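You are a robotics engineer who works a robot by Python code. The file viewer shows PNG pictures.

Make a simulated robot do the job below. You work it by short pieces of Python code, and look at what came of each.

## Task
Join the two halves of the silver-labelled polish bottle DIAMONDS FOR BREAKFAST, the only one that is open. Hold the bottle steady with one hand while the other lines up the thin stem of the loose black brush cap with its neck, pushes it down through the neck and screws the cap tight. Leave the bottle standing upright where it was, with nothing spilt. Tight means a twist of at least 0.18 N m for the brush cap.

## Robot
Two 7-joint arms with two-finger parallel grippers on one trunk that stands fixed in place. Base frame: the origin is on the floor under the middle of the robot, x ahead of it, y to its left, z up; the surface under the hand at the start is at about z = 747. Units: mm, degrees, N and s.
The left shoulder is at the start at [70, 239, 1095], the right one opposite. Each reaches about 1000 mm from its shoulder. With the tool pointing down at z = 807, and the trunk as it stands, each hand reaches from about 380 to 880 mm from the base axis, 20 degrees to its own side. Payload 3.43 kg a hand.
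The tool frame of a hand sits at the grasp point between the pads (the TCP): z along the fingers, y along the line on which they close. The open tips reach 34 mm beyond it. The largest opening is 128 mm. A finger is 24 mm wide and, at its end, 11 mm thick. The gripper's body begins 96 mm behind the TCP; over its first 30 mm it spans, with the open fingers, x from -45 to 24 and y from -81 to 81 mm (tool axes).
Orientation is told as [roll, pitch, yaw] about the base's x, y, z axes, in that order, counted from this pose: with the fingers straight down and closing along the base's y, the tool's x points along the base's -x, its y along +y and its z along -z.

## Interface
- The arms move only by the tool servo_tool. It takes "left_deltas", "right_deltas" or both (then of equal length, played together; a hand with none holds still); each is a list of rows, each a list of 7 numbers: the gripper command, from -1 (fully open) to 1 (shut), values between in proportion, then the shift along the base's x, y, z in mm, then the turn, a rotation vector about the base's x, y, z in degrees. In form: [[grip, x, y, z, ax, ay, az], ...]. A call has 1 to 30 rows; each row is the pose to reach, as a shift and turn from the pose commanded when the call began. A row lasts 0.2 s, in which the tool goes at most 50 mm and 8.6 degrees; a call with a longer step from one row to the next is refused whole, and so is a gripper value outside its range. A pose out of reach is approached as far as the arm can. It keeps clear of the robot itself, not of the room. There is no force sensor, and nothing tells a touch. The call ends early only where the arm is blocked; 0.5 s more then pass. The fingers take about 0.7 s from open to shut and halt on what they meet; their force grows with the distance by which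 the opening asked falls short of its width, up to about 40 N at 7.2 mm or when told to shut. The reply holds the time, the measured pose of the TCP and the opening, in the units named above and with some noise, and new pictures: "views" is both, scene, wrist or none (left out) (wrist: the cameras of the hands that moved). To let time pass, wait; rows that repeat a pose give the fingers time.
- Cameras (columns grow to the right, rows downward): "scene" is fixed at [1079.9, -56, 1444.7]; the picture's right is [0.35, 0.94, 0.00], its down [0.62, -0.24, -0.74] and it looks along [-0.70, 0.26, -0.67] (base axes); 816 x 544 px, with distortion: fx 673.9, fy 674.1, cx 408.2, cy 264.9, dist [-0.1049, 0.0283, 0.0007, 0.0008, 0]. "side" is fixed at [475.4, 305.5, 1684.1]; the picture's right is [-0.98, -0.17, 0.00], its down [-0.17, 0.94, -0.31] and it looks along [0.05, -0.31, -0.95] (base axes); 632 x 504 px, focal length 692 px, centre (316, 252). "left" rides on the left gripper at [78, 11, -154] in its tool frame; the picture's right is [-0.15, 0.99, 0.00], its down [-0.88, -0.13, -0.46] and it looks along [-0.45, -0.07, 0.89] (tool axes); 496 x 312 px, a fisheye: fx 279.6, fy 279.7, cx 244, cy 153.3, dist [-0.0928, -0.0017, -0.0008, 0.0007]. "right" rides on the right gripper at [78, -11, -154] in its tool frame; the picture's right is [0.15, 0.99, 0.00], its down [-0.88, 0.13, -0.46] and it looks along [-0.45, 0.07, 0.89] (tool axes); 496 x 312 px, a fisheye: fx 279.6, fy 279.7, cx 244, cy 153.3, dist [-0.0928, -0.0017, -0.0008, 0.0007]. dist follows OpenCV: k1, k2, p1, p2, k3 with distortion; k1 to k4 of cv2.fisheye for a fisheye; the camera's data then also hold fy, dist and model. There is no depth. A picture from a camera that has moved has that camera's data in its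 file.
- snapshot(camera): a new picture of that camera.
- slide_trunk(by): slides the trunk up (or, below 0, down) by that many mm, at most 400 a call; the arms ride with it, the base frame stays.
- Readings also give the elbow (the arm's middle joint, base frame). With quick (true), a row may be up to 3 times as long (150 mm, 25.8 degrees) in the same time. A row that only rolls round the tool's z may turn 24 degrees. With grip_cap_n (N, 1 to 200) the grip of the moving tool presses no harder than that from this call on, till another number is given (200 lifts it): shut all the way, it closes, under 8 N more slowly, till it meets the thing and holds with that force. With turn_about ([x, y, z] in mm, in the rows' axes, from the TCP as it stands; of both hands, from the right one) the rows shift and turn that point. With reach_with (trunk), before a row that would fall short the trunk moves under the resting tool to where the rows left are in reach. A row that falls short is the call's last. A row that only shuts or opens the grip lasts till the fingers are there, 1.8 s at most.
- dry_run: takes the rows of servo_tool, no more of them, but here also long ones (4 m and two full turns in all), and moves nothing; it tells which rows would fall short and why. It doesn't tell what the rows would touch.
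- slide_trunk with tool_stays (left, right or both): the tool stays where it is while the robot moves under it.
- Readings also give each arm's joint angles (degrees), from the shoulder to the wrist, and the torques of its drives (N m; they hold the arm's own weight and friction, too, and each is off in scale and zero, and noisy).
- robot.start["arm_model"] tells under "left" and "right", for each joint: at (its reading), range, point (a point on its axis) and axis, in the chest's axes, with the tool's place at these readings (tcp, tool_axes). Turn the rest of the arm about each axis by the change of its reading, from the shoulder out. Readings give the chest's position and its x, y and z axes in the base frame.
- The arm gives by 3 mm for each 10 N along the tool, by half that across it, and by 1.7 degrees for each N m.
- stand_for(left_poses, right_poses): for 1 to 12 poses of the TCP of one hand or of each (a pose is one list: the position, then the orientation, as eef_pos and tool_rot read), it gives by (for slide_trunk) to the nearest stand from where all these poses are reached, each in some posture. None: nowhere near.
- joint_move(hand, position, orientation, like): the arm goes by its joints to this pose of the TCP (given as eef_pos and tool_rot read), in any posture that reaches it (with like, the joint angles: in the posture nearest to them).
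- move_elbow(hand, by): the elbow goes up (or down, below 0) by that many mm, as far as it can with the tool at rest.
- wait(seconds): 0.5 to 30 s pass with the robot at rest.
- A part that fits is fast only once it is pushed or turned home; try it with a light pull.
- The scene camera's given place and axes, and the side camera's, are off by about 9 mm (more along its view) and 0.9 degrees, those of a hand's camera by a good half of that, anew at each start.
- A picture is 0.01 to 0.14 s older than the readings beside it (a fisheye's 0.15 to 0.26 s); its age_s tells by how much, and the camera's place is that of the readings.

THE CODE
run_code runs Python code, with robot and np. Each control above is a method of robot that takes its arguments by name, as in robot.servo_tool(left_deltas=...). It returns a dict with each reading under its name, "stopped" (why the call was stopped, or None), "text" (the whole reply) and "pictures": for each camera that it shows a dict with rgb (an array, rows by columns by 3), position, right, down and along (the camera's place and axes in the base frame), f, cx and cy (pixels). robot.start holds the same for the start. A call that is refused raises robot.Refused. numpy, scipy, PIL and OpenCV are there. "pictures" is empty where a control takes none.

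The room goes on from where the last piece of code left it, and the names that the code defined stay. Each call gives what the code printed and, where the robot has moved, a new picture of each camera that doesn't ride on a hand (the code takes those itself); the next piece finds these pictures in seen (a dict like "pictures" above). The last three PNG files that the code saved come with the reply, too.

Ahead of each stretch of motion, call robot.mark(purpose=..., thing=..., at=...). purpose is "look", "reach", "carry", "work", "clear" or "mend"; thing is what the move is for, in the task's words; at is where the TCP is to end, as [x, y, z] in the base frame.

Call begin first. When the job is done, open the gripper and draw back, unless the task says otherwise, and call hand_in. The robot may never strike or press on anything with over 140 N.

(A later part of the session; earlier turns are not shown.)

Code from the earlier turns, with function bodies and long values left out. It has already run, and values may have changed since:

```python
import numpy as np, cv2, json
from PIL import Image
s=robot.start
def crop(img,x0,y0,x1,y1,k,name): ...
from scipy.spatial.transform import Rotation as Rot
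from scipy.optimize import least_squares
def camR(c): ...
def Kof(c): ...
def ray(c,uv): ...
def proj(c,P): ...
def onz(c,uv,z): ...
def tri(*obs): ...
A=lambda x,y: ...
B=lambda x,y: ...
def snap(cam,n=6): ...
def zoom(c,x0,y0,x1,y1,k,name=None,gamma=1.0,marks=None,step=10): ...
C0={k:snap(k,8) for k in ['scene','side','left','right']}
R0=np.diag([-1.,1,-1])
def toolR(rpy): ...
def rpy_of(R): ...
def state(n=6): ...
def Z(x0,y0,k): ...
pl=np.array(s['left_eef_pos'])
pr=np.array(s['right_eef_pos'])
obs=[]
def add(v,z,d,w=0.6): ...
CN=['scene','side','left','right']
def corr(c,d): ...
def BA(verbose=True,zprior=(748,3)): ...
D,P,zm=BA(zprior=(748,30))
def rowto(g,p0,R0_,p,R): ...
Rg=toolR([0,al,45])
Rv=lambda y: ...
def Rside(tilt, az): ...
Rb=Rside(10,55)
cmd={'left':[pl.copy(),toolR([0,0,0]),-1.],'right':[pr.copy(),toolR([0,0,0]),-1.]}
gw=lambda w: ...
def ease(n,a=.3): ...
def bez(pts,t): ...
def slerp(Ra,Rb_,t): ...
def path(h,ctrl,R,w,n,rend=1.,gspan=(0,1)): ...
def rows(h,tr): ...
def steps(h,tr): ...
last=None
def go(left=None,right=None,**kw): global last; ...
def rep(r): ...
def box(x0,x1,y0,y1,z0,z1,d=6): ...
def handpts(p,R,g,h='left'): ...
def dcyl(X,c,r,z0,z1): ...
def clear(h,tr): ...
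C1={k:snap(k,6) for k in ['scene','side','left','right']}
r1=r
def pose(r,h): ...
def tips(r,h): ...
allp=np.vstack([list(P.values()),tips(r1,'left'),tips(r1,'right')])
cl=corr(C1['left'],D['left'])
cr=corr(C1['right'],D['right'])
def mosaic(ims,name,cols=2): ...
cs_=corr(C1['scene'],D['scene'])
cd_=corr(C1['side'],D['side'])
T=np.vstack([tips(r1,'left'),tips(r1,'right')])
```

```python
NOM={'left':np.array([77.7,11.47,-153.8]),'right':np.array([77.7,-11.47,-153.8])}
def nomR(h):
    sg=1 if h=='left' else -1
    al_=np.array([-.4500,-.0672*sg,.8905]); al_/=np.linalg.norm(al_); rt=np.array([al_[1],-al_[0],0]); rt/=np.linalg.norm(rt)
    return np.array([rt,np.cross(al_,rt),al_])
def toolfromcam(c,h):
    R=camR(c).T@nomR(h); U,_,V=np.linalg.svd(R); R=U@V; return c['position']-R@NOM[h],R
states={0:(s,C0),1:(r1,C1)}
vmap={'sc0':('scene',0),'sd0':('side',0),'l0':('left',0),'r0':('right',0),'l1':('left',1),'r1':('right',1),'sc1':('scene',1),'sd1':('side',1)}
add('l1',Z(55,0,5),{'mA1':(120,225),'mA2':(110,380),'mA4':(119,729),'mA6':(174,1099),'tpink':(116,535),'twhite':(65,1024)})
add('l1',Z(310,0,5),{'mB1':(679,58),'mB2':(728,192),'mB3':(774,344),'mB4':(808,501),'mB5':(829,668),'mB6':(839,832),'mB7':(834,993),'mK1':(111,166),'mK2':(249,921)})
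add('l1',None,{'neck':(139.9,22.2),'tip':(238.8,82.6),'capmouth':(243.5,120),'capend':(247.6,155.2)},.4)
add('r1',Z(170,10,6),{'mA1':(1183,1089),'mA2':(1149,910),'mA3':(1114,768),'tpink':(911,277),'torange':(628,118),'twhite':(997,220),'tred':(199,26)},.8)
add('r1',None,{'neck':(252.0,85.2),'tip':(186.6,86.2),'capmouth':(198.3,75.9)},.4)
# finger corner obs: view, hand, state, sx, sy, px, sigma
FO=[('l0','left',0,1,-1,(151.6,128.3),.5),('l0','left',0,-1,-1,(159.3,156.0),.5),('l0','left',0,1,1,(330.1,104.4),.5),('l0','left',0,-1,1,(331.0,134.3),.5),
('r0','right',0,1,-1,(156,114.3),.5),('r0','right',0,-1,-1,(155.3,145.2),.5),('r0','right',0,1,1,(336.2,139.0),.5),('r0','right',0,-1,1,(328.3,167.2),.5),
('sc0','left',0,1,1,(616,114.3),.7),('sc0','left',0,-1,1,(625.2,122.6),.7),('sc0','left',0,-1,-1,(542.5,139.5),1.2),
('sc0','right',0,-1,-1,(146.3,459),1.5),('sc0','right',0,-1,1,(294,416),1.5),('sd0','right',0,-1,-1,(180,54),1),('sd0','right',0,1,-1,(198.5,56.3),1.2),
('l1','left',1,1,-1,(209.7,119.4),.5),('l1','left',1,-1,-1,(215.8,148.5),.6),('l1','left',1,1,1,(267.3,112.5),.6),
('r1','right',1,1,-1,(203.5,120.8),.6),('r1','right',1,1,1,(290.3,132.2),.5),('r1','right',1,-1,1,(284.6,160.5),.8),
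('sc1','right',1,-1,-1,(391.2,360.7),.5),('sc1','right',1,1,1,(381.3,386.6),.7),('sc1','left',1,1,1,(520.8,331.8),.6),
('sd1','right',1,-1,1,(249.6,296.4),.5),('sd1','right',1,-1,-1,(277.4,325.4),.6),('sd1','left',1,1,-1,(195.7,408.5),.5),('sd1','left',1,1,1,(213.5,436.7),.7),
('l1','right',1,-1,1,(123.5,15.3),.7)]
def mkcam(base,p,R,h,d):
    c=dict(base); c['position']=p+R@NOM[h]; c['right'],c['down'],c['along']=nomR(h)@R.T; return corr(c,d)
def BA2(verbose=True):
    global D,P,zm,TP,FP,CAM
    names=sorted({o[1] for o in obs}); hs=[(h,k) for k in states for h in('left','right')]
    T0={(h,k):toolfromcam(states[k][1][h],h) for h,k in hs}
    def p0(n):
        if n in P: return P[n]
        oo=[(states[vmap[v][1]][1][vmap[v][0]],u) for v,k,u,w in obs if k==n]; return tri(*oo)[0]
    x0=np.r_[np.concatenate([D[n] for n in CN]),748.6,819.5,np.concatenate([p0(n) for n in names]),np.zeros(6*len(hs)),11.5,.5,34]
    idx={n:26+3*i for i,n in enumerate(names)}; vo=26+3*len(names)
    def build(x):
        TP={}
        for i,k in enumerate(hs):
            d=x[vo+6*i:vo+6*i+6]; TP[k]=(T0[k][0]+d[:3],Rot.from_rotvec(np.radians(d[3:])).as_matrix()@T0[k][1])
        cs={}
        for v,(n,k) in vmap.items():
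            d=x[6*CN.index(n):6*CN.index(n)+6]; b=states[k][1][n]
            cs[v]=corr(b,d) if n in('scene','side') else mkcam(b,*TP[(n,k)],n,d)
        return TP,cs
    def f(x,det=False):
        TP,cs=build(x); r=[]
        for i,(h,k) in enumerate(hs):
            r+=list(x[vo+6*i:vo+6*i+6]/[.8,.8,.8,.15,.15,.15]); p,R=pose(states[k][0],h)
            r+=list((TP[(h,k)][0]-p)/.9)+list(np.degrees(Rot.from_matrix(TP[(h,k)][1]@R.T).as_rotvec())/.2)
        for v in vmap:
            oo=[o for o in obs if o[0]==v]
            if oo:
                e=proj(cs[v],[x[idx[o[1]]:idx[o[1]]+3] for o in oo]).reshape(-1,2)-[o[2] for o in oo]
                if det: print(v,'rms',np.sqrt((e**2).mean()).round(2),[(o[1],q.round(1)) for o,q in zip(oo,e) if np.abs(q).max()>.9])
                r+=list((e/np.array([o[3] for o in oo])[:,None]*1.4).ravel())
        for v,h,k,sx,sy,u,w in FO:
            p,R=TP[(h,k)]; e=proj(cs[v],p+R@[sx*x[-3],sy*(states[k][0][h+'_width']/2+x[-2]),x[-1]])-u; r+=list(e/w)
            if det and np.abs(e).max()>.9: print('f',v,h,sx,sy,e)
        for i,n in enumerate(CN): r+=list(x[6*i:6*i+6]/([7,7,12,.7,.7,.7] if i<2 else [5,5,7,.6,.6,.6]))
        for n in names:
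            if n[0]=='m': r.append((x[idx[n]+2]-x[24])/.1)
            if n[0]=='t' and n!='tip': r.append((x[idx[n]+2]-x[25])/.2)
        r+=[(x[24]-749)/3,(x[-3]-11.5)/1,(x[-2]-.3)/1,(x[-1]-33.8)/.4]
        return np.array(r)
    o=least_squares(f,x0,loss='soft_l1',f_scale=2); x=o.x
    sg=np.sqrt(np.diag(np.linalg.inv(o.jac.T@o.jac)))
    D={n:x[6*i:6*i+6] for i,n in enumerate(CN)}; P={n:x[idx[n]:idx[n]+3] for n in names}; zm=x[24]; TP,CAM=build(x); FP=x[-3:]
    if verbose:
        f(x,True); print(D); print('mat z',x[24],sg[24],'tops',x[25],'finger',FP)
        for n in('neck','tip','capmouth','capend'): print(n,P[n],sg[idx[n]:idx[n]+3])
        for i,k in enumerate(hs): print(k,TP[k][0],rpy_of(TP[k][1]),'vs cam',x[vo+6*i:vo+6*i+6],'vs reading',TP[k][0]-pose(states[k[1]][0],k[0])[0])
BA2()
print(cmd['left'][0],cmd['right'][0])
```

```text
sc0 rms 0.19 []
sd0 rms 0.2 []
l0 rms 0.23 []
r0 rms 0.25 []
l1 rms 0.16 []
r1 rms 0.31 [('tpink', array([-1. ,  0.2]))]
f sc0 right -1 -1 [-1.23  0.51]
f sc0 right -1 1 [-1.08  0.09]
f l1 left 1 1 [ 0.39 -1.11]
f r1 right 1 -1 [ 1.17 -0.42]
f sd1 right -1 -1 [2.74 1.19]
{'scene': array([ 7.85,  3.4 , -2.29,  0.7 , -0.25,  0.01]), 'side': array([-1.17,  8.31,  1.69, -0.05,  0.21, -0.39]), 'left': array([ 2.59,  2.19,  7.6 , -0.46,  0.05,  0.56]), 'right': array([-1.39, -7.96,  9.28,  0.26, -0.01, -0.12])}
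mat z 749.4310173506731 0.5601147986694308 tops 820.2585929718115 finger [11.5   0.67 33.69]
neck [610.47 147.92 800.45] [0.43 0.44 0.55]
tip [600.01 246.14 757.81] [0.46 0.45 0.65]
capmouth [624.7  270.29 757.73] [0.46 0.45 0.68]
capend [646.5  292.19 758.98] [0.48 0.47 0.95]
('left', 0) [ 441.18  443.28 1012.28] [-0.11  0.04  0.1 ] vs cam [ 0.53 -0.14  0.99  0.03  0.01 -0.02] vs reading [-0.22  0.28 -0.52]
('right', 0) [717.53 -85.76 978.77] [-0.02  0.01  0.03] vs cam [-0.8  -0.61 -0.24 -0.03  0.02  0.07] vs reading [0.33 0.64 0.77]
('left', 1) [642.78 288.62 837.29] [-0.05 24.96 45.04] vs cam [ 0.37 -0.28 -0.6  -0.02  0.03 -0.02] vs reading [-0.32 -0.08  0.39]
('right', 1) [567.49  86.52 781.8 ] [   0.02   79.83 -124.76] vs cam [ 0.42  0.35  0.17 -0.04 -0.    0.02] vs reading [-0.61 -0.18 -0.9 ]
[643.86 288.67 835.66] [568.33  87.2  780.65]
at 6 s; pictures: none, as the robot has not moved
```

```python
neck=P['neck'].copy()
offL=TP[('left',1)][0]-cmd['left'][0]; offR=TP[('right',1)][0]-cmd['right'][0]
pg=np.array([644.4,290.0,786.3]); pb=np.r_[neck[:2],zm+19]-Rb@[0,0,15]
trL=path('left',[pg-offL],Rg,32,7); trR=path('right',[pb-offR],Rb,46,7)
print(steps('left',trL),steps('right',trR))
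robot.mark(purpose='reach',thing='loose black brush cap (left hand) and open polish bottle (right hand)',at=[float(v) for v in pg])
r=go(trL,trR)
C2={k:snap(k,4) for k in ['scene','side','left','right']}; r2=r
for h in('left','right'): print(h,toolfromcam(C2[h],h)[0])
def cam(c,h): return corr(c,D[h])
mosaic([zoom(C2['left'],170,50,320,200,4,gamma=.7),zoom(C2['right'],170,0,340,200,3,gamma=.7),zoom(C2['scene'],370,330,570,420,3,gamma=.7),zoom(C2['side'],160,280,300,470,3,gamma=.7)],'a.png')
```

```text
(np.float64(9.323686430933135), np.float64(0.0)) (np.float64(11.167438004619067), np.float64(5.878334465328277e-15))
t 8.5 stopped None
left [643.4 288.8 786.2] [0.3, 24.8, 45.1] w 32.6 err [-2.08 -1.25  1.53] [ 0.33  0.05 -0.03] 
   q [79.1, 41.7, -84.3, 72.4, 106.6, -92.4, 75.3] tau [26.18, 2.85, 9.36, 1.12, 0.46, -0.05, 0.08] elb [404.3, 498.7, 1032.4]
right [600.8 135.8 771.9] [-0.5, 79.7, -125.7] w 46.1 err [-2.05 -0.69  2.01] [-0.19  0.25 -0.21] 
   q [24.1, 12.4, -47.5, 106.4, -151.2, 32.3, -0.9] tau [16.8, -2.47, 6.43, 8.81, -0.18, -1.15, -0.08] elb [264.1, -308.6, 716.3]
left [644.28 290.37 786.23]
right [601.43 136.51 770.84]
at 9 s; pictures: scene, side, a.png
```

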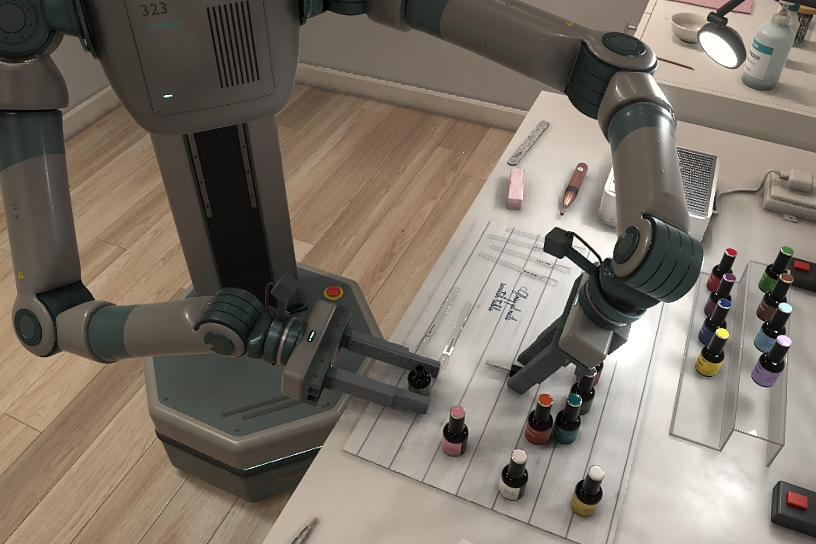

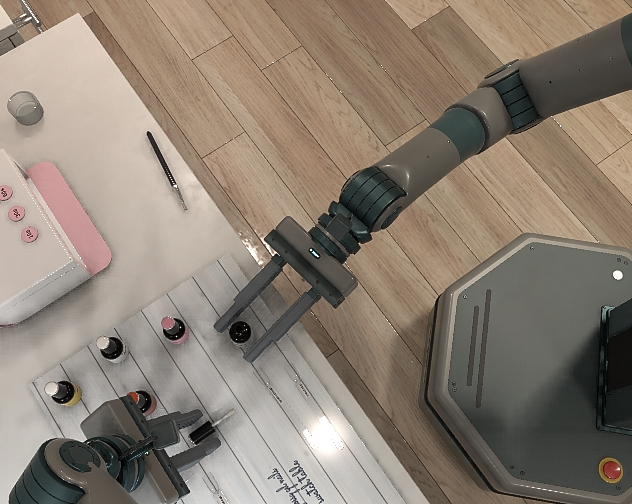

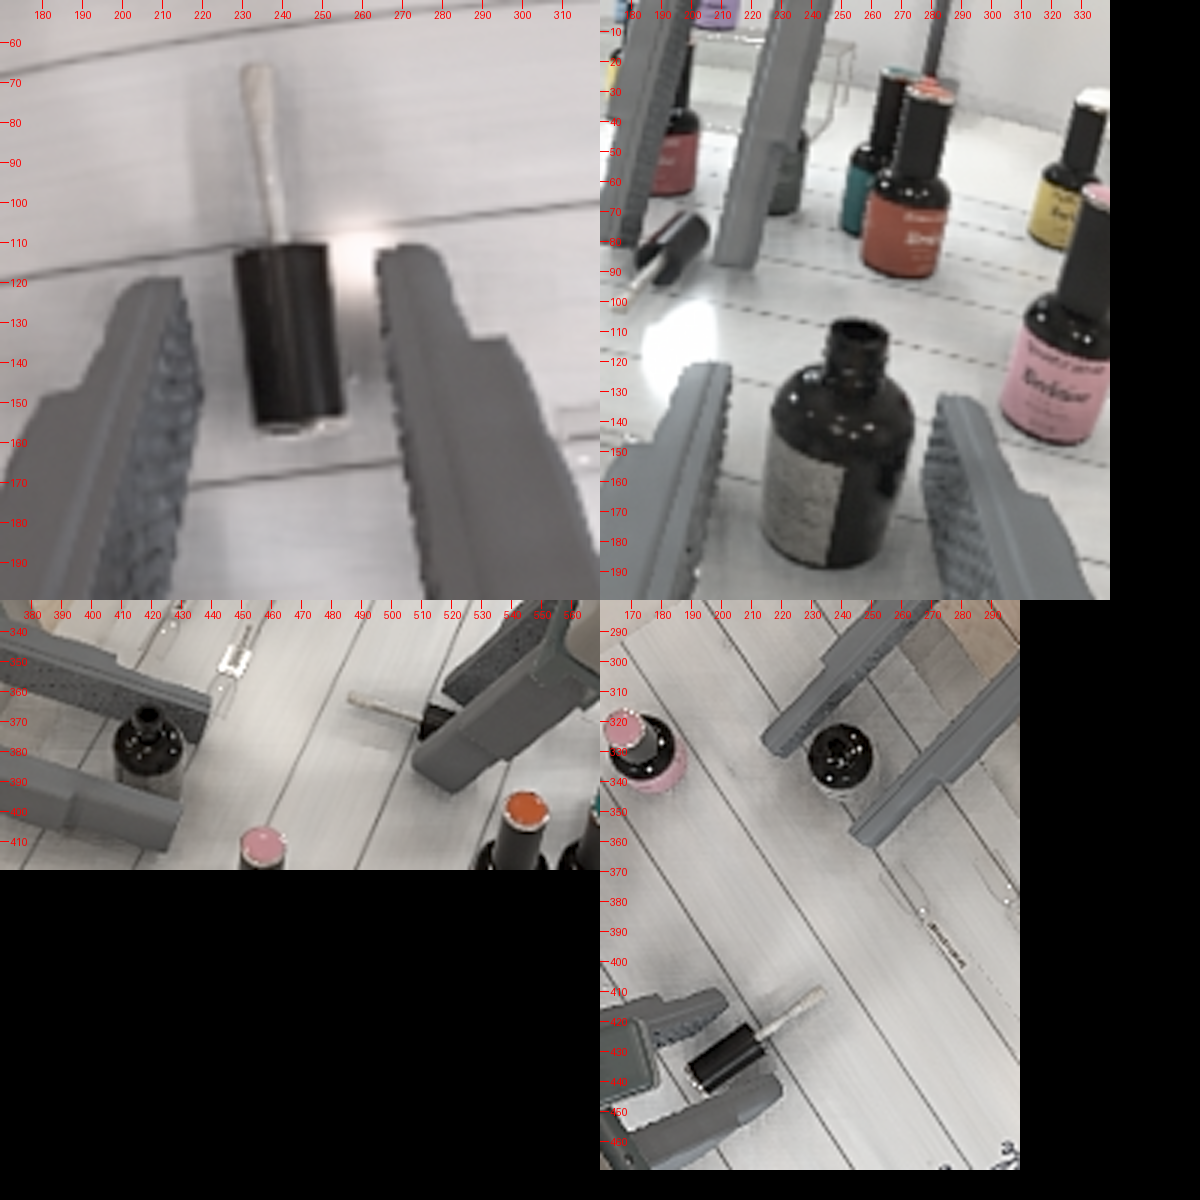

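```python
def hold(h,g,n=1): return [(cmd[h][0].copy(),cmd[h][1],g)]*n
r=go(hold('left',1,3),hold('right',1,3),grip_cap_n=30)
C3={k:snap(k,6) for k in ['scene','side','left','right']}; r3=r
for h in('left','right'): print(h,toolfromcam(C3[h],h)[0])
mosaic([zoom(C3['left'],170,50,320,200,4,gamma=.7),zoom(C3['right'],170,50,320,200,4,gamma=.7),zoom(C3['scene'],370,330,570,420,3,gamma=.7),zoom(C3['side'],160,280,300,470,3,gamma=.7)],'a.png')
```

```text
t 10.0 stopped None
left [644.9 289.2 787.4] [-0.1, 25.1, 44.9] w 16.4 err [-0.58 -0.85  2.73] [-0.13  0.01 -0.06] 
   q [78.9, 41.9, -84.1, 72.6, 106.7, -92.2, 75.1] tau [25.94, 1.52, 9.18, 0.55, 0.65, -0.16, -0.02] elb [405.8, 501.1, 1029.9]
right [601.1 136.  772.4] [-0.5, 79.7, -125.7] w 28.3 err [-1.75 -0.49  2.51] [-0.19  0.25 -0.21] 
   q [24.2, 12.3, -47.5, 106.4, -151.1, 32.4, -0.9] tau [19.15, -1.23, 7.01, 9.03, 0.03, -1.23, 0.03] elb [265.3, -307.3, 716.7]
left [643.77 289.88 785.32]
right [601.09 136.35 771.64]
at 10 s; pictures: scene, side, a.png
```

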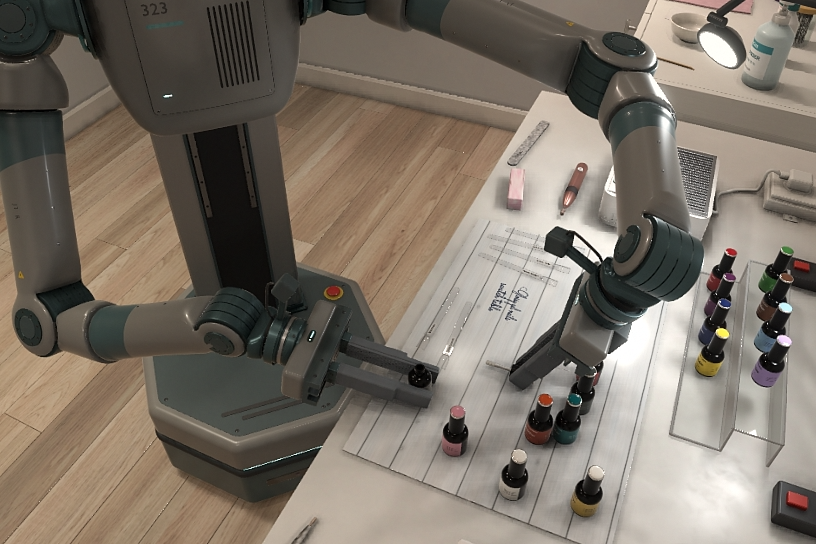

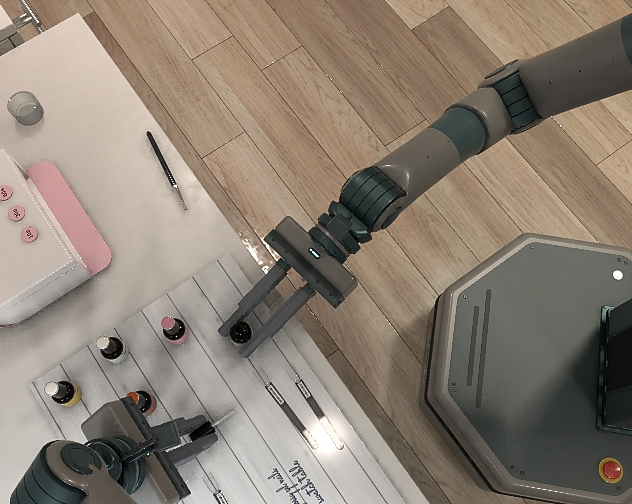

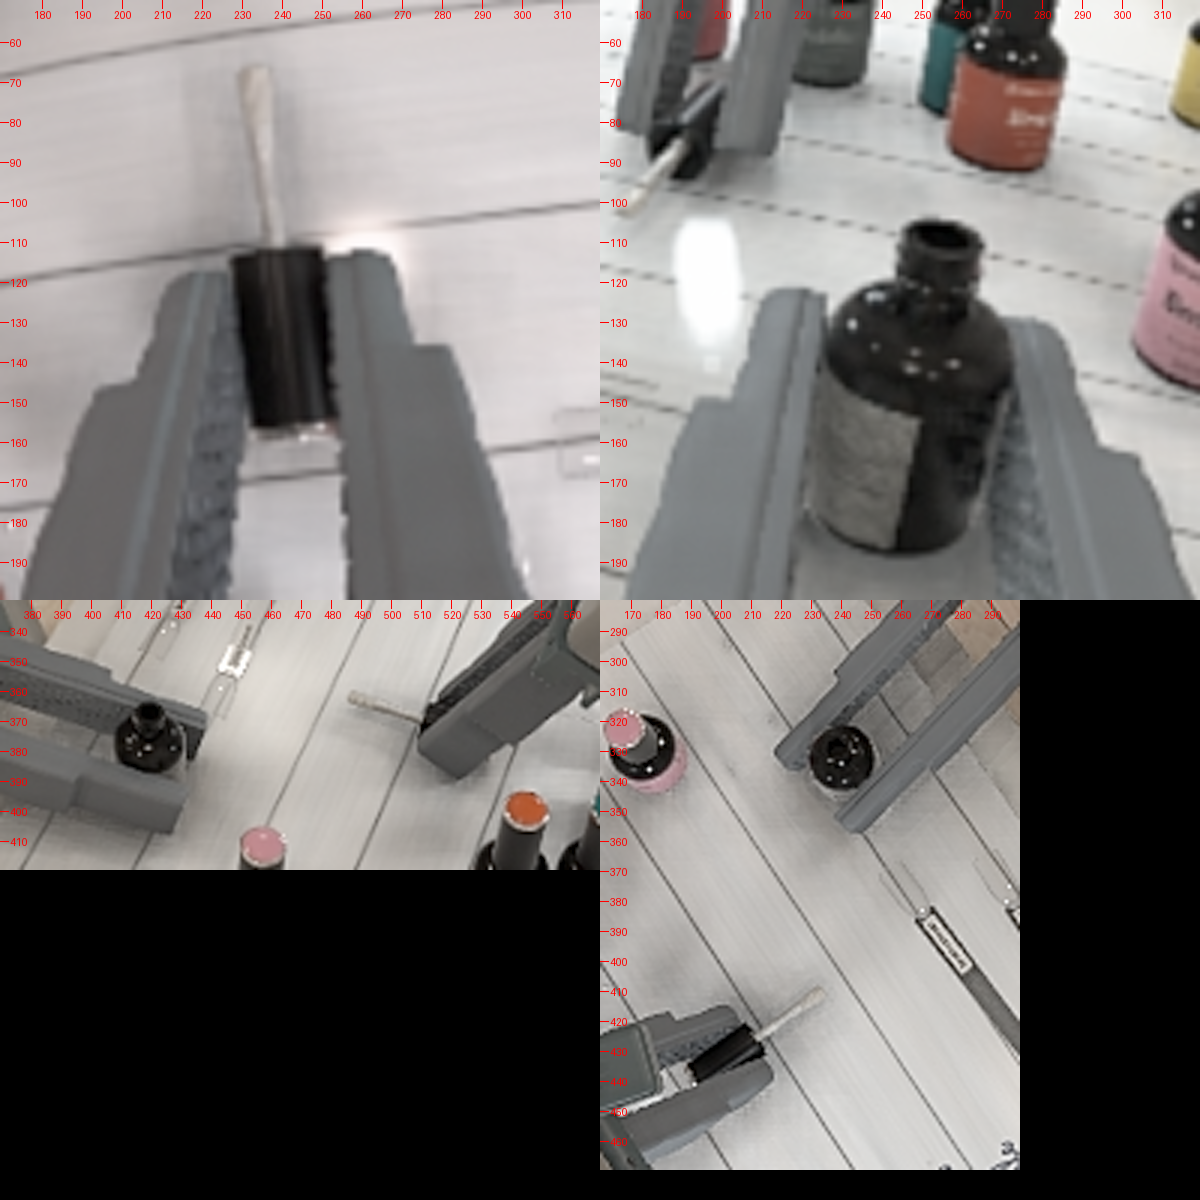

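```python
from scipy.spatial import cKDTree
pL=np.array([644.1,289.7,786.2]); RL=toolR([0,25,45])
tipT=RL.T@(np.array([600.0,246.0,757.6])-pL); mouthT=RL.T@(np.array([624.5,270.4,757.6])-pL); endT=RL.T@(np.array([646.4,292.3,757.6])-pL)
print(tipT,mouthT,endT)
cT=(mouthT+endT)/2
Ri=toolR([0,-65,-42])
def pathpt(h,ptT,ctrl,R,n,rspan=(0,1),w=None,gspan=(0,1)):
    p0,Ra,g0=cmd[h]; g1=g0 if w is None else gw(w); out=[]
    for t in ease(n):
        u=np.clip((t-rspan[0])/(rspan[1]-rspan[0]),0,1)
        Rt=slerp(Ra,R,u); out.append((bez([p0+Ra@ptT]+list(ctrl),t)-Rt@ptT,Rt,g0+(g1-g0)*np.clip((t-gspan[0])/(gspan[1]-gspan[0]),0,1)))
    return out
tip_goal=np.r_[neck[:2],neck[2]+9]
c_goal=tip_goal+Ri@(cT-tipT)-[-1,0,1.5]
c0=cmd['left'][0]+cmd['left'][1]@cT
trL=pathpt('left',cT,[c0+[-5,-5,110],c_goal+[0,25,45],c_goal],Ri,23,rspan=(0.04,1))
print(steps('left',trL))
XR=cKDTree(handpts(cmd['right'][0],cmd['right'][1],gw(28),'right'))
def chk(tr,g=None):
    for (p,R,g_),cl_ in zip(tr,clear('left',[(p,R,g if g is not None else g_) for p,R,g_ in tr])):
        print(cl_.round(0),'hand-hand',XR.query(handpts(p,R,g if g is not None else g_))[0].min().round(0),'tip',(p+R@tipT).round(0),rpy_of(R).round(0))
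chk(trL,gw(16))
print('inserted'); chk([(trL[-1][0]-[0,0,55],Ri,gw(30))])
print(robot.dry_run(left_deltas=rows('left',trL))['text'])
```

```text
[44.18  0.28 52.16] [12.84  0.21 37.55] [-15.23   0.21  24.46]
(np.float64(15.317298420737849), np.float64(6.850676644412225))
[  1.  22. 100.] hand-hand 89.0 tip [601. 246. 758.] [-0. 25. 45.]
[ 7. 25. 99.] hand-hand 87.0 tip [601. 246. 764.] [-0. 25. 45.]
[17. 32. 98.] hand-hand 85.0 tip [600. 245. 773.] [-1. 24. 43.]
[28. 40. 95.] hand-hand 83.0 tip [597. 245. 782.] [-4. 21. 40.]
[41. 46. 92.] hand-hand 82.0 tip [595. 243. 792.] [-7. 17. 35.]
[54. 54. 89.] hand-hand 82.0 tip [592. 241. 801.] [-10.  12.  31.]
[67. 61. 88.] hand-hand 83.0 tip [590. 237. 810.] [-12.   7.  27.]
[79. 67. 87.] hand-hand 84.0 tip [588. 232. 817.] [-15.   2.  23.]
[88. 75. 84.] hand-hand 86.0 tip [587. 226. 823.] [-17.  -3.  19.]
[95. 82. 82.] hand-hand 89.0 tip [586. 220. 828.] [-18.  -9.  15.]
[101.  85.  80.] hand-hand 91.0 tip [586. 213. 832.] [-19. -14.  11.]
[105.  87.  78.] hand-hand 92.0 tip [587. 205. 834.] [-20. -20.   8.]
[109.  89.  77.] hand-hand 92.0 tip [588. 198. 835.] [-20. -25.   4.]
[111.  90.  75.] hand-hand 91.0 tip [589. 190. 835.] [-20. -31.   0.]
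[112.  89.  73.] hand-hand 89.0 tip [591. 182. 834.] [-20. -37.  -4.]
[112.  86.  69.] hand-hand 87.0 tip [594. 175. 831.] [-19. -42.  -9.]
[110.  84.  65.] hand-hand 84.0 tip [597. 168. 828.] [-17. -48. -14.]
[108.  81.  60.] hand-hand 79.0 tip [600. 161. 824.] [-15. -53. -19.]
[104.  78.  55.] hand-hand 73.0 tip [604. 156. 819.] [-11. -57. -25.]
[101.  75.  51.] hand-hand 68.0 tip [607. 152. 815.] [ -8. -61. -31.]
[95. 73. 48.] hand-hand 64.0 tip [609. 150. 811.] [ -4. -63. -37.]
[89. 71. 45.] hand-hand 61.0 tip [611. 148. 809.] [ -1. -65. -41.]
[87. 71. 44.] hand-hand 60.0 tip [611. 148. 808.] [  0. -65. -42.]
inserted
[32. 53.  2.] hand-hand 7.0 tip [611. 148. 753.] [  0. -65. -42.]
every row is in reach
at 10 s; pictures: scene, side
```

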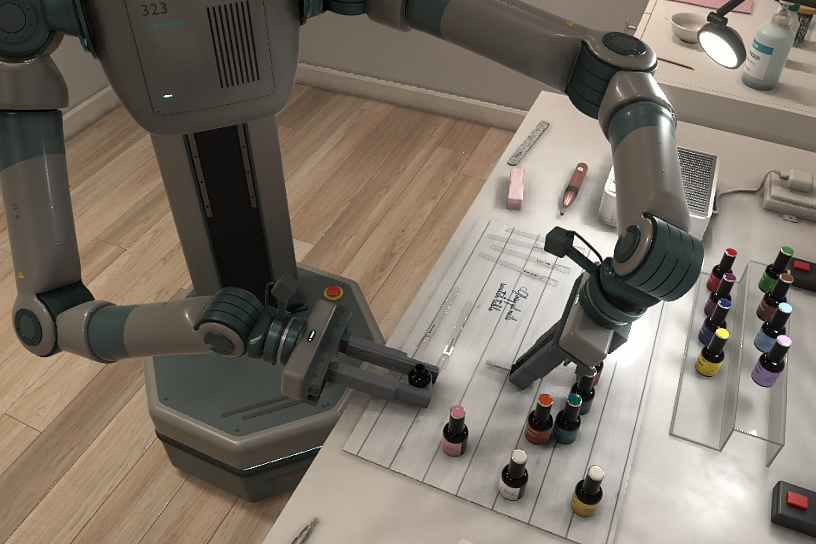

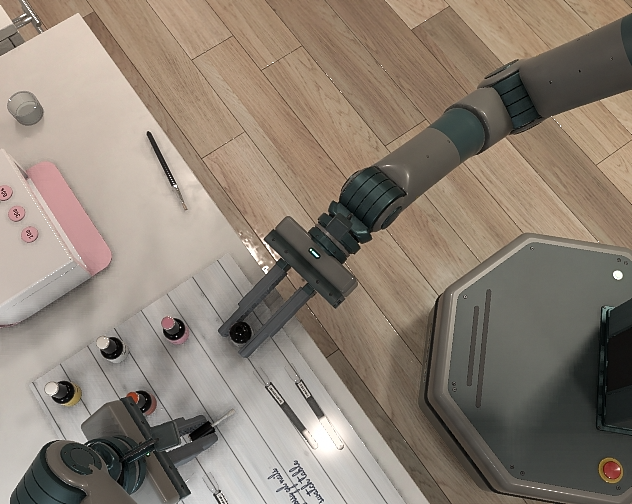

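```python
AM=s['arm_model']
def fk(h,q,r=None):
    m=AM[h]; r=r or last; Rm=np.eye(3); t=np.zeros(3); pts=[];axs=[]
    for a,p,q0,qq in zip(m['axis'],m['point'],m['at'],q):
        a=np.array(a)/np.linalg.norm(a);p=np.array(p); pts.append(Rm@p+t); axs.append(Rm@a)
        Rj=Rot.from_rotvec(a*np.radians(qq-q0)).as_matrix(); t=Rm@(p-Rj@p)+t; Rm=Rm@Rj
    Cx=np.array(r['chest axes']).T; cp=np.array(r['chest position'])
    return Cx@(Rm@m['tcp']+t)+cp,Cx@Rm@np.array(m['tool_axes']).T,np.array(pts)@Cx.T+cp,np.array(axs)@Cx.T
def jac(h,q):
    p,R,pts,ax=fk(h,q); return np.r_[np.cross(ax,p-pts).T,ax.T]
def ik(h,q,p,R,it=20):
    q=np.array(q,float)
    for i in range(it):
        pc,Rc,_,_=fk(h,q); U,_,V=np.linalg.svd(Rc);Rc=U@V; e=np.r_[(p-pc)/300,Rot.from_matrix(R@Rc.T).as_rotvec()]; J=jac(h,q); J[:3]/=300
        q+=np.degrees(np.linalg.pinv(J)@e)
    return q
q=np.array(last['left_joint angles']); print(fk('left',q)[0],fk('left',q)[2][3])
for i,(p,R,g) in enumerate(trL):
    q=ik('left',q,p,R)
    if i%3==1: print(q.round(0),fk('left',q)[2][3].round(0),fk('left',q)[2][5].round(0))
print('null space at the end')
for sg in(1,-1):
    qq=q.copy(); n0=None
    for k in range(40):
        n=np.linalg.svd(jac('left',qq))[2][-1]
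        n=n*(sg*np.sign(n[2]) if n0 is None else np.sign(n@n0)); n0=n
        qq=ik('left',qq+4*n,p,R,3)
        if k%5==4: print(sg,qq.round(0),fk('left',qq)[2][3].round(0))
print('check min-norm on the right arm')
q=np.array(s['right_joint angles']);R_=toolR([0,0,0])
for t in np.linspace(0,1,25): q=ik('right',q,bez([pr,np.r_[620,-40,960],pb-Rb[:,2]*130+[0,0,40],pb-Rb[:,2]*60],t),slerp(R_,Rb,t),4)
print(q.round(0),fk('right',q)[2][3].round(0),r1['right_joint angles'])
q=np.array(s['left_joint angles'])
for t in np.linspace(0,1,25): q=ik('left',q,bez([pl,np.r_[590,320,990],pg+[0,0,110],pg+[0,0,50]],t),slerp(R_,Rg,t),4)
print(q.round(0),fk('left',q)[2][3].round(0),r1['left_joint angles'])
S=CAM['sc0']
print('table corner',onz(S,(542,91),747),'collector',[onz(S,u,800).round(0) for u in[(625,136),(718,156),(606,195),(708,222)]],'buffer',onz(S,(516,185),770))
```

```text
[640.6  287.49 789.18] [ 404.66  500.82 1030.72]
[ 79.  41. -84.  71. 107. -93.  74.] [ 408.  497. 1033.] [ 716.  360. 1007.]
[ 82.  46. -83.  83. 102. -89.  74.] [ 390.  522. 1052.] [ 677.  344. 1052.]
[ 84.  51. -81. 100.  94. -82.  71.] [ 365.  550. 1067.] [ 611.  320. 1094.]
[ 84.  55. -80. 114.  83. -73.  68.] [ 343.  570. 1070.] [ 545.  301. 1107.]
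[ 81.  58. -79. 125.  68. -64.  64.] [ 323.  584. 1060.] [ 488.  290. 1089.]
[ 75.  61. -80. 131.  50. -52.  59.] [ 301.  596. 1037.] [ 448.  292. 1046.]
[ 67.  63. -81. 132.  33. -39.  54.] [ 280.  604. 1010.] [432. 303. 993.]
[ 63.  63. -81. 131.  26. -32.  52.] [271. 606. 999.] [431. 310. 970.]
null space at the end
1 [ 53.  62. -68. 131.  33. -35.  42.] [261. 602. 966.]
1 [ 44.  59. -55. 131.  38. -39.  33.] [250. 593. 930.]
1 [ 34.  55. -42. 131.  44. -45.  24.] [239. 576. 888.]
1 [ 27.  48. -30. 131.  48. -52.  15.] [229. 548. 840.]
1 [ 21.  40. -19. 131.  50. -61.   6.] [220. 504. 790.]
1 [ 18.  29.  -9. 131.  51. -71.  -3.] [217. 444. 745.]
1 [ 17.  18.  -0. 131.  50. -81. -12.] [220. 373. 713.]
1 [ 18.   7.   8. 131.  48. -92. -21.] [230. 295. 698.]
-1 [ 73.  63. -93. 131.  19. -30.  61.] [ 281.  607. 1029.]
-1 [  83.   63. -105.  131.   11.  -29.   72.] [ 291.  605. 1057.]
-1 [  92.   61. -116.  131.    3.  -28.   83.] [ 302.  600. 1086.]
-1 [ 100.   59. -126.  131.   -6.  -28.   95.] [ 314.  592. 1115.]
-1 [ 107.   56. -136.  131.  -16.  -30.  107.] [ 326.  579. 1145.]
-1 [ 113.   51. -145.  131.  -25.  -32.  120.] [ 341.  561. 1178.]
-1 [ 118.   45. -154.  131.  -34.  -36.  133.] [ 358.  534. 1213.]
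-1 [ 122.   38. -163.  131.  -42.  -42.  145.] [ 378.  494. 1248.]
check min-norm on the right arm
[  21.   19.  -47.  115. -151.   33.    2.] [ 242. -360.  718.] [20.9, 19.6, -46.3, 115.5, -150.1, 33.3, 0.9]
[  74.   40.  -67.   72.   99. -104.   79.] [ 406.  493. 1010.] [81.9, 42.5, -81.8, 74.3, 107.8, -96.5, 78.0]
table corner [-35.68 689.6  747.  ] collector [array([250., 693., 800.]), array([361., 815., 800.]), array([391., 558., 800.]), array([506., 672., 800.])] buffer [280.35 456.55 770.  ]
at 10 s; pictures: none, as the robot has not moved
```

```python
robot.mark(purpose='carry',thing='black brush cap',at=[float(v) for v in trL[-1][0]])
r=go(trL)
C4={k:snap(k,6) for k in ['scene','side','left','right']}; r4=r
for h in('left','right'): print(h,toolfromcam(C4[h],h)[0])
p,R=toolfromcam(C4['left'],'left'); M=[p+R@tipT,p+R@mouthT,p+R@endT,neck]
zoom(C4['left'],0,0,496,312,3,'a.png',step=20,gamma=.8,marks=proj(cam(C4['left'],'left'),M)); zoom(C4['right'],0,0,496,312,3,'b.png',step=20,gamma=.8,marks=proj(cam(C4['right'],'right'),M))
```

```text
t 14.9 stopped None
left [587.4 166.  872.6] [-0.1, -64.8, -41.5] w 16.4 err [-2.63 -0.85  2.56] [0.1  0.18 0.41] 
   q [63.4, 63.0, -80.2, 131.7, 25.8, -33.9, 52.4] tau [16.92, 7.01, 8.93, 2.51, -0.5, 0.69, -0.01] elb [274.9, 607.2, 999.7]
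right [601.1 135.9 772.4] [-0.5, 79.7, -125.8] w 28.3 err [-1.75 -0.59  2.51] [-0.19  0.25 -0.31] 
   q [24.7, 12.8, -48.4, 106.1, -151.7, 31.7, 0.3] tau [18.79, -1.07, 6.65, 7.92, -0.05, -1.23, -0.17] elb [264.7, -309.6, 720.4]
left [588.41 167.5  873.4 ]
right [601.08 136.28 771.66]
at 15 s; pictures: scene, side, a.png, b.png
```

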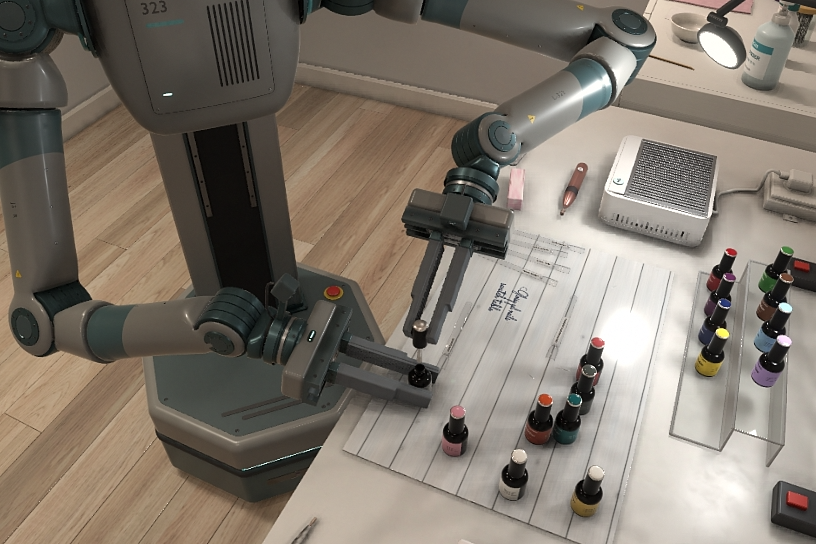

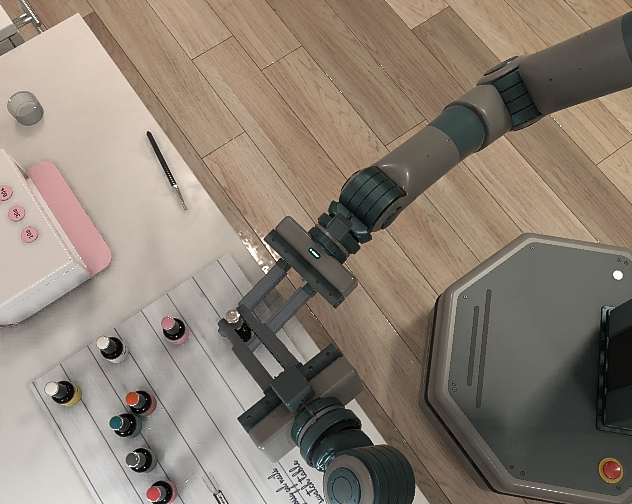

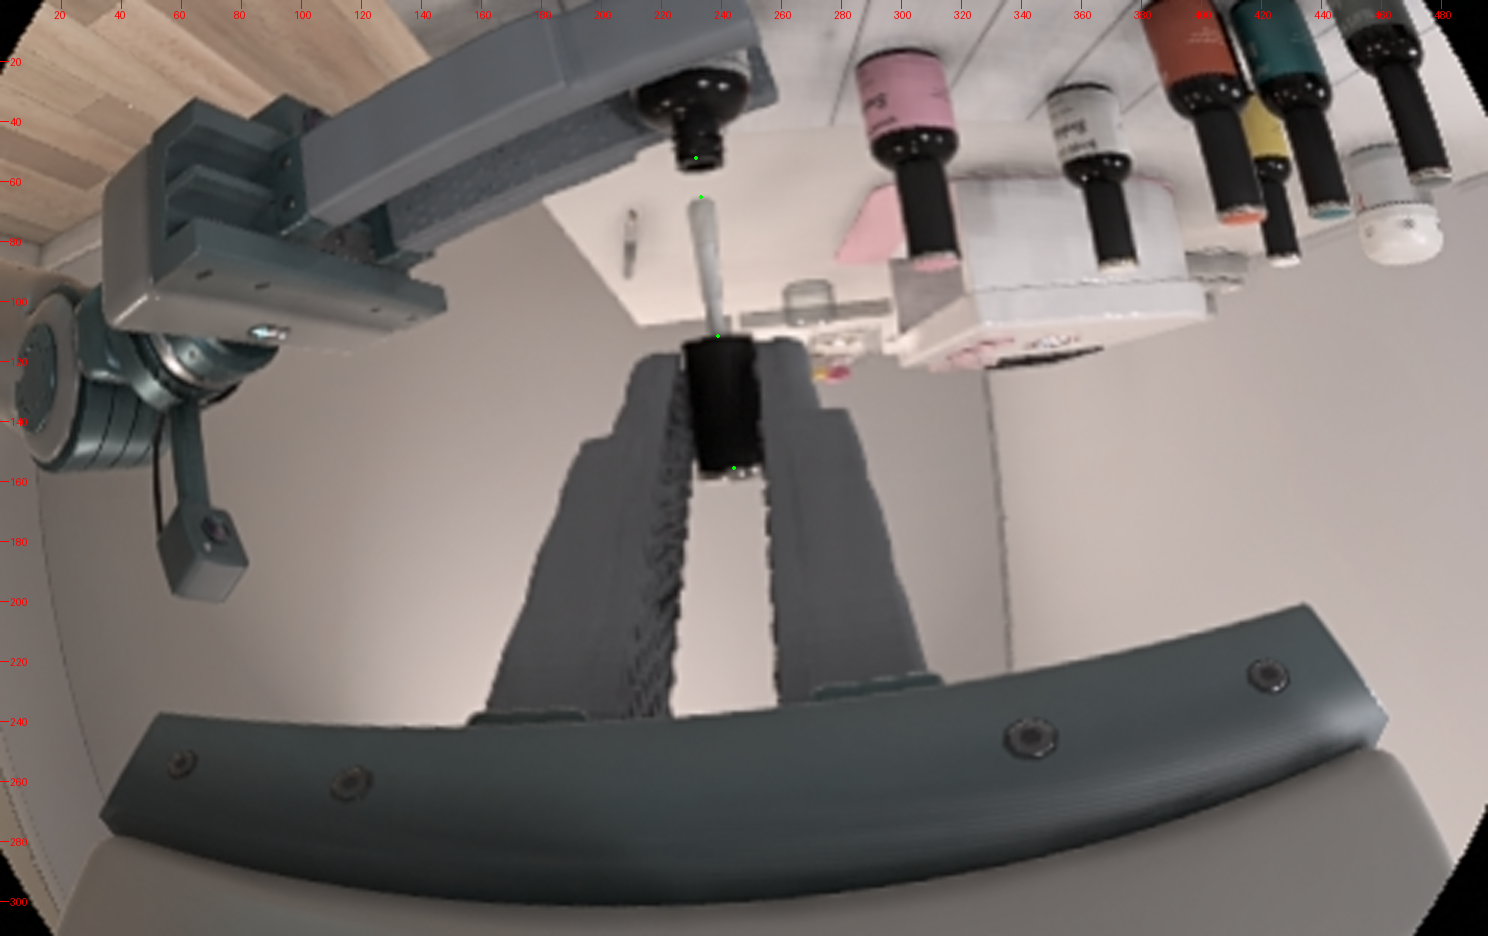

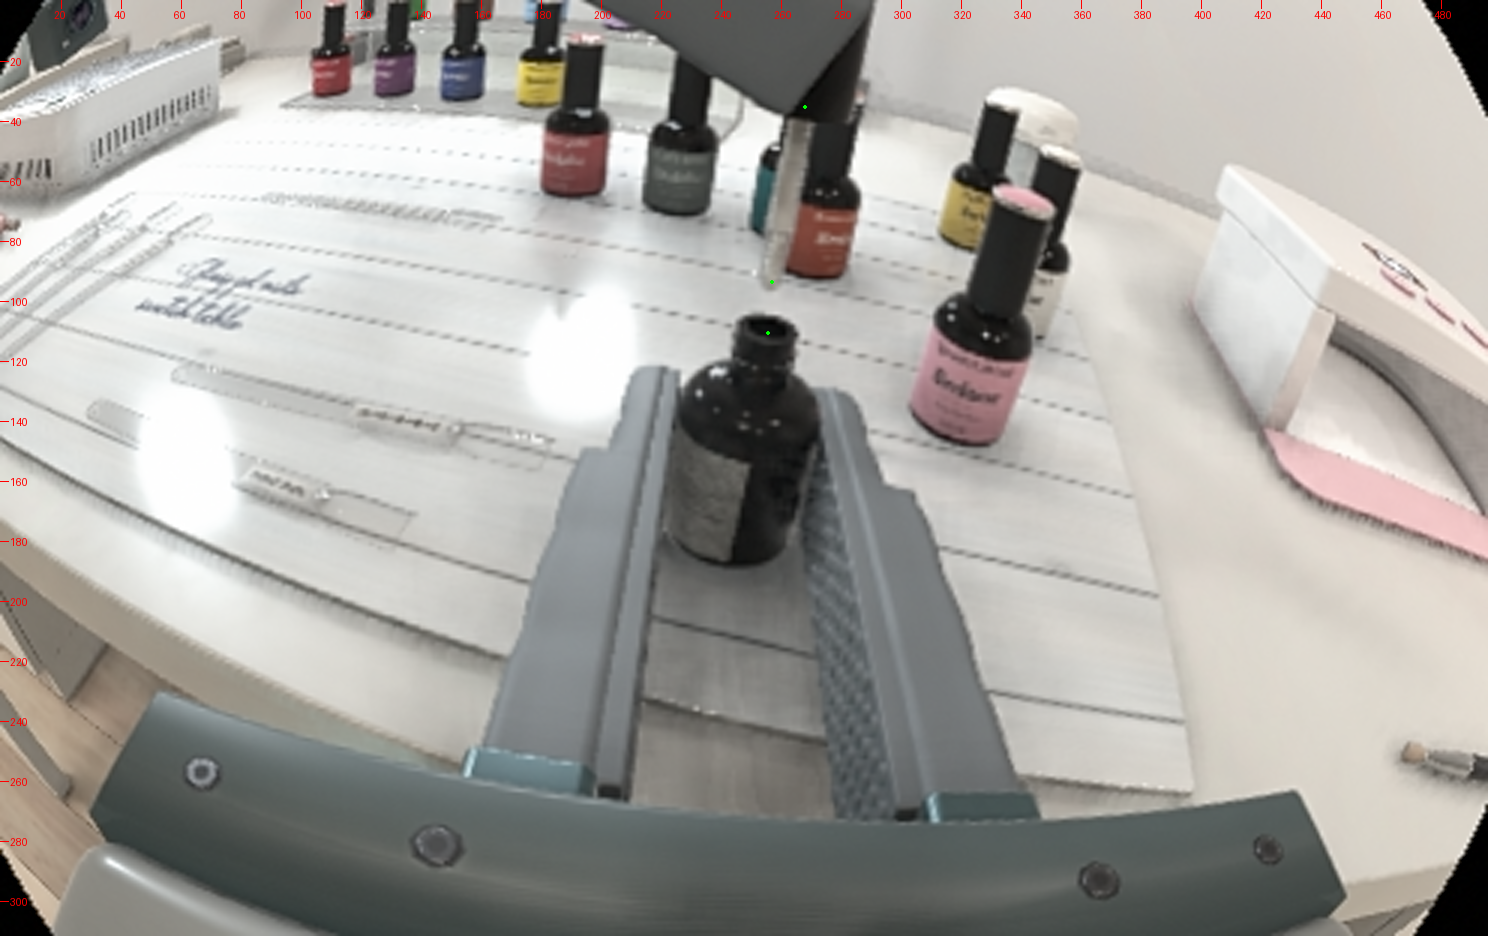

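```python
mosaic([zoom(C4['left'],200,15,275,165,8,gamma=.6),zoom(C4['right'],220,0,300,150,8,gamma=.6)],'a.png')
mosaic([zoom(C4['scene'],395,310,445,395,11,gamma=.6),zoom(C4['side'],210,295,265,355,11,gamma=.6)],'b.png')
```

```text
at 15 s; pictures: a.png, b.png
```

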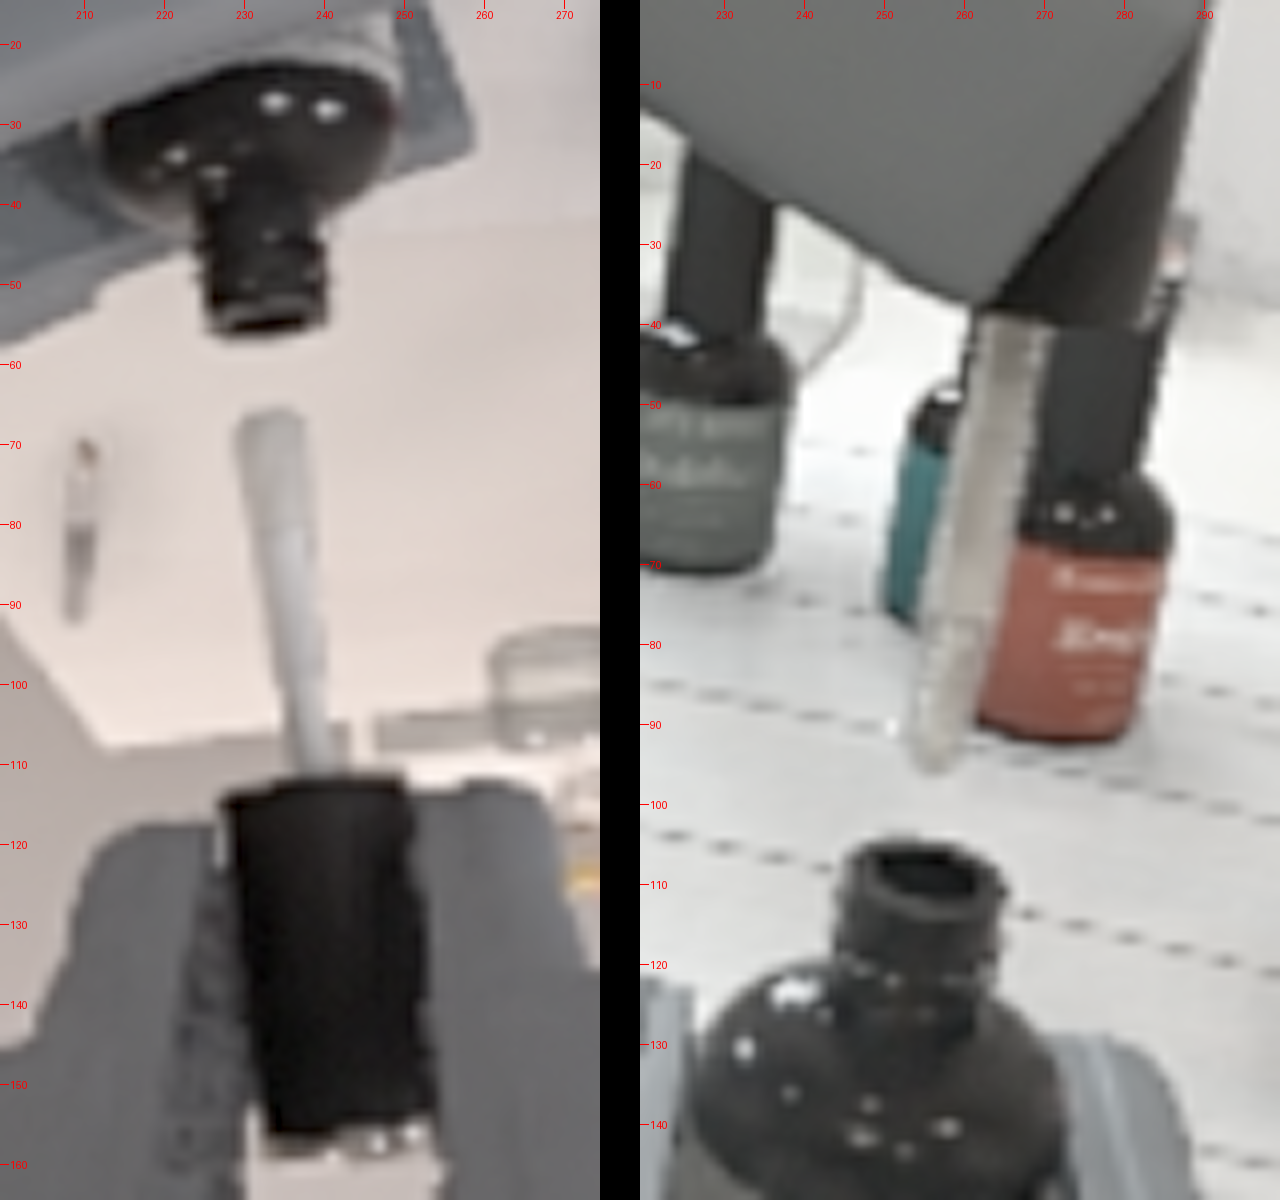

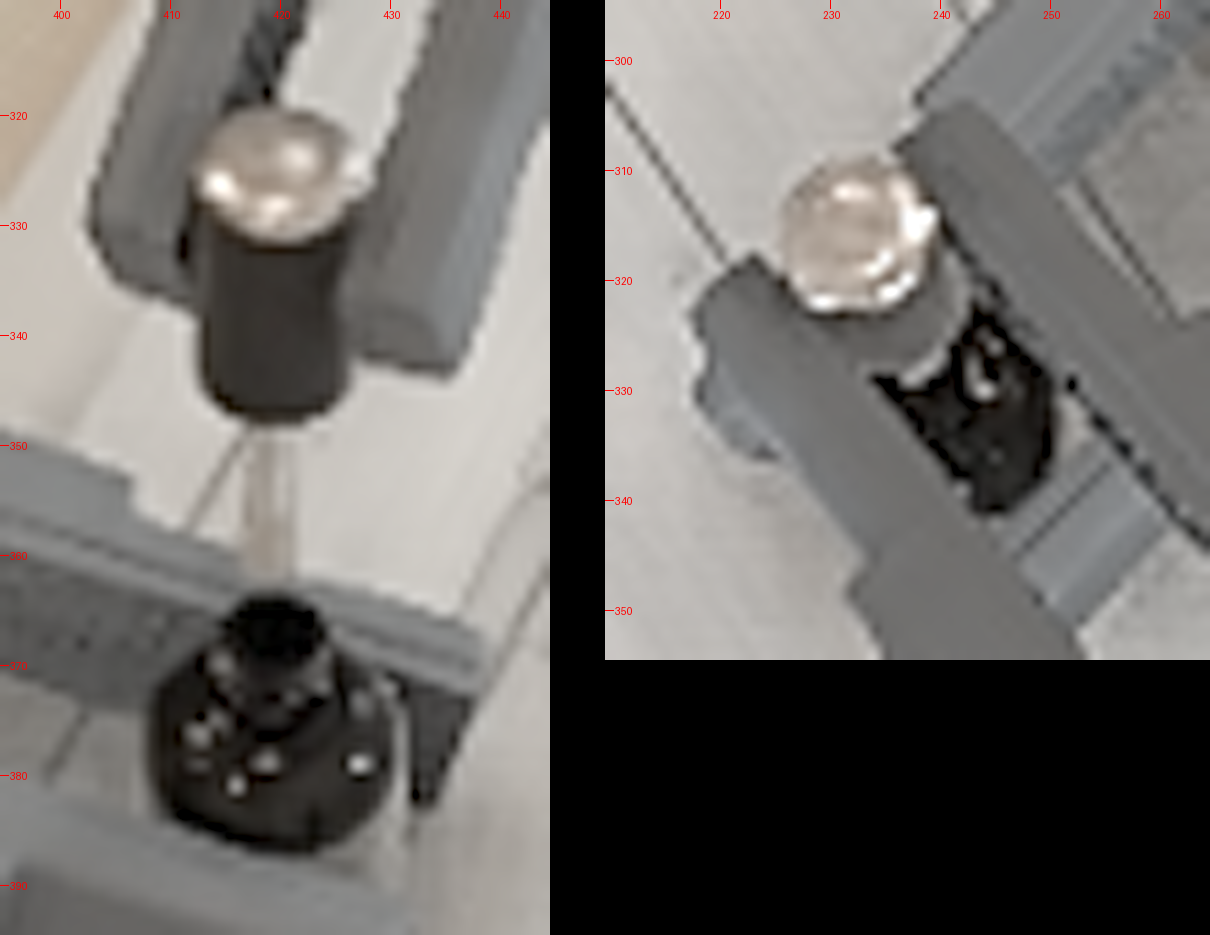

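```python
cl=cam(C4['left'],'left');cr=cam(C4['right'],'right');cs_=cam(C4['scene'],'scene');cd_=cam(C4['side'],'side')
nk=tri((cl,(232.8,54.2)),(cr,(255.0,108.8)));tp=tri((cl,(233.2,65.8)),(cr,(255.9,95.2)))
print('neck',nk,'tip',tp,'diff',tp[0]-nk[0])
def plane(c,a,b): n=np.cross(ray(c,a),ray(c,b)); return n/np.linalg.norm(n)
def line(c1,a1,b1,c2,a2,b2):
    d=np.cross(plane(c1,a1,b1),plane(c2,a2,b2)); d/=np.linalg.norm(d)*np.sign(d[2]); return d
print('stem dir deg',np.degrees(line(cl,(233.2,65.8),(243.2,156.3),cr,(255.9,95.2),(266.0,40))[:2]))
print('bottle dir deg',np.degrees(line(cl,(232.8,54.2),(230.0,27),cr,(255.0,108.8),(242.0,172))[:2]))
top=tri((cs_,(419.5,325.3)),(cd_,(232.2,315.8)),(cl,(243.2,157.3)));print('top',top)
print('neck3',tri((cs_,(419.2,366.7)),(cl,(232.8,54.2)),(cr,(255.0,108.8))))
print('scene: neck',onz(cs_,(419.2,366.7),nk[0][2]),'top',onz(cs_,(419.5,325.3),tp[0][2]+66.5),'side top',onz(cd_,(232.2,315.8),tp[0][2]+66.5))
dl=np.linalg.norm(nk[0]-cl['position']);dr=np.linalg.norm(nk[0]-cr['position'])
ang=lambda c,a,b:np.arccos(ray(c,a)@ray(c,b))
print('neck outer',dl*ang(cl,(225,54.8),(240.5,53.6)),dr*ang(cr,(245,107.5),(265,110.3)),'inner',dr*ang(cr,(248,107.8),(262.2,109.9)),'brush',dl*ang(cl,(229,69),(237.8,68.3)),'stem',dr*ang(cr,(256.3,70),(265.3,71.5)))
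for uv in [(224,40),(238.5,38.5)]: print(tri((cl,uv),(cr,(252.5,123))))
```

```text
neck (array([610.63, 148.58, 801.91]), [0.6133994975547314, 0.6133994975547086]) tip (array([609.51, 148.55, 811.13]), [0.8343251619666142, 0.8343251619668516]) diff [-1.12 -0.03  9.22]
stem dir deg [-0.42 -0.6 ]
bottle dir deg [-0.07 -1.52]
top (array([609.38, 147.91, 877.  ]), [1.054522471512908, 0.7823392516391445, 0.8922368128590478])
neck3 (array([610.48, 148.35, 801.99]), [0.3020593098388503, 0.712716323867215, 0.5743025543726451])
scene: neck [610.23 148.13 801.91] top [611.12 146.98 877.63] side top [608.63 148.54 877.63]
neck outer 11.351992541585595 11.516039583384545 inner 8.184855574710646 brush 6.462781765369768 stem 5.177080455264516
(array([607.48, 146.23, 791.84]), [1.9108919220721858, 1.9108919220720677])
(array([614.36, 152.59, 789.31]), [0.9177076477246061, 0.9177076477249043])
at 15 s; pictures: none, as the robot has not moved
```

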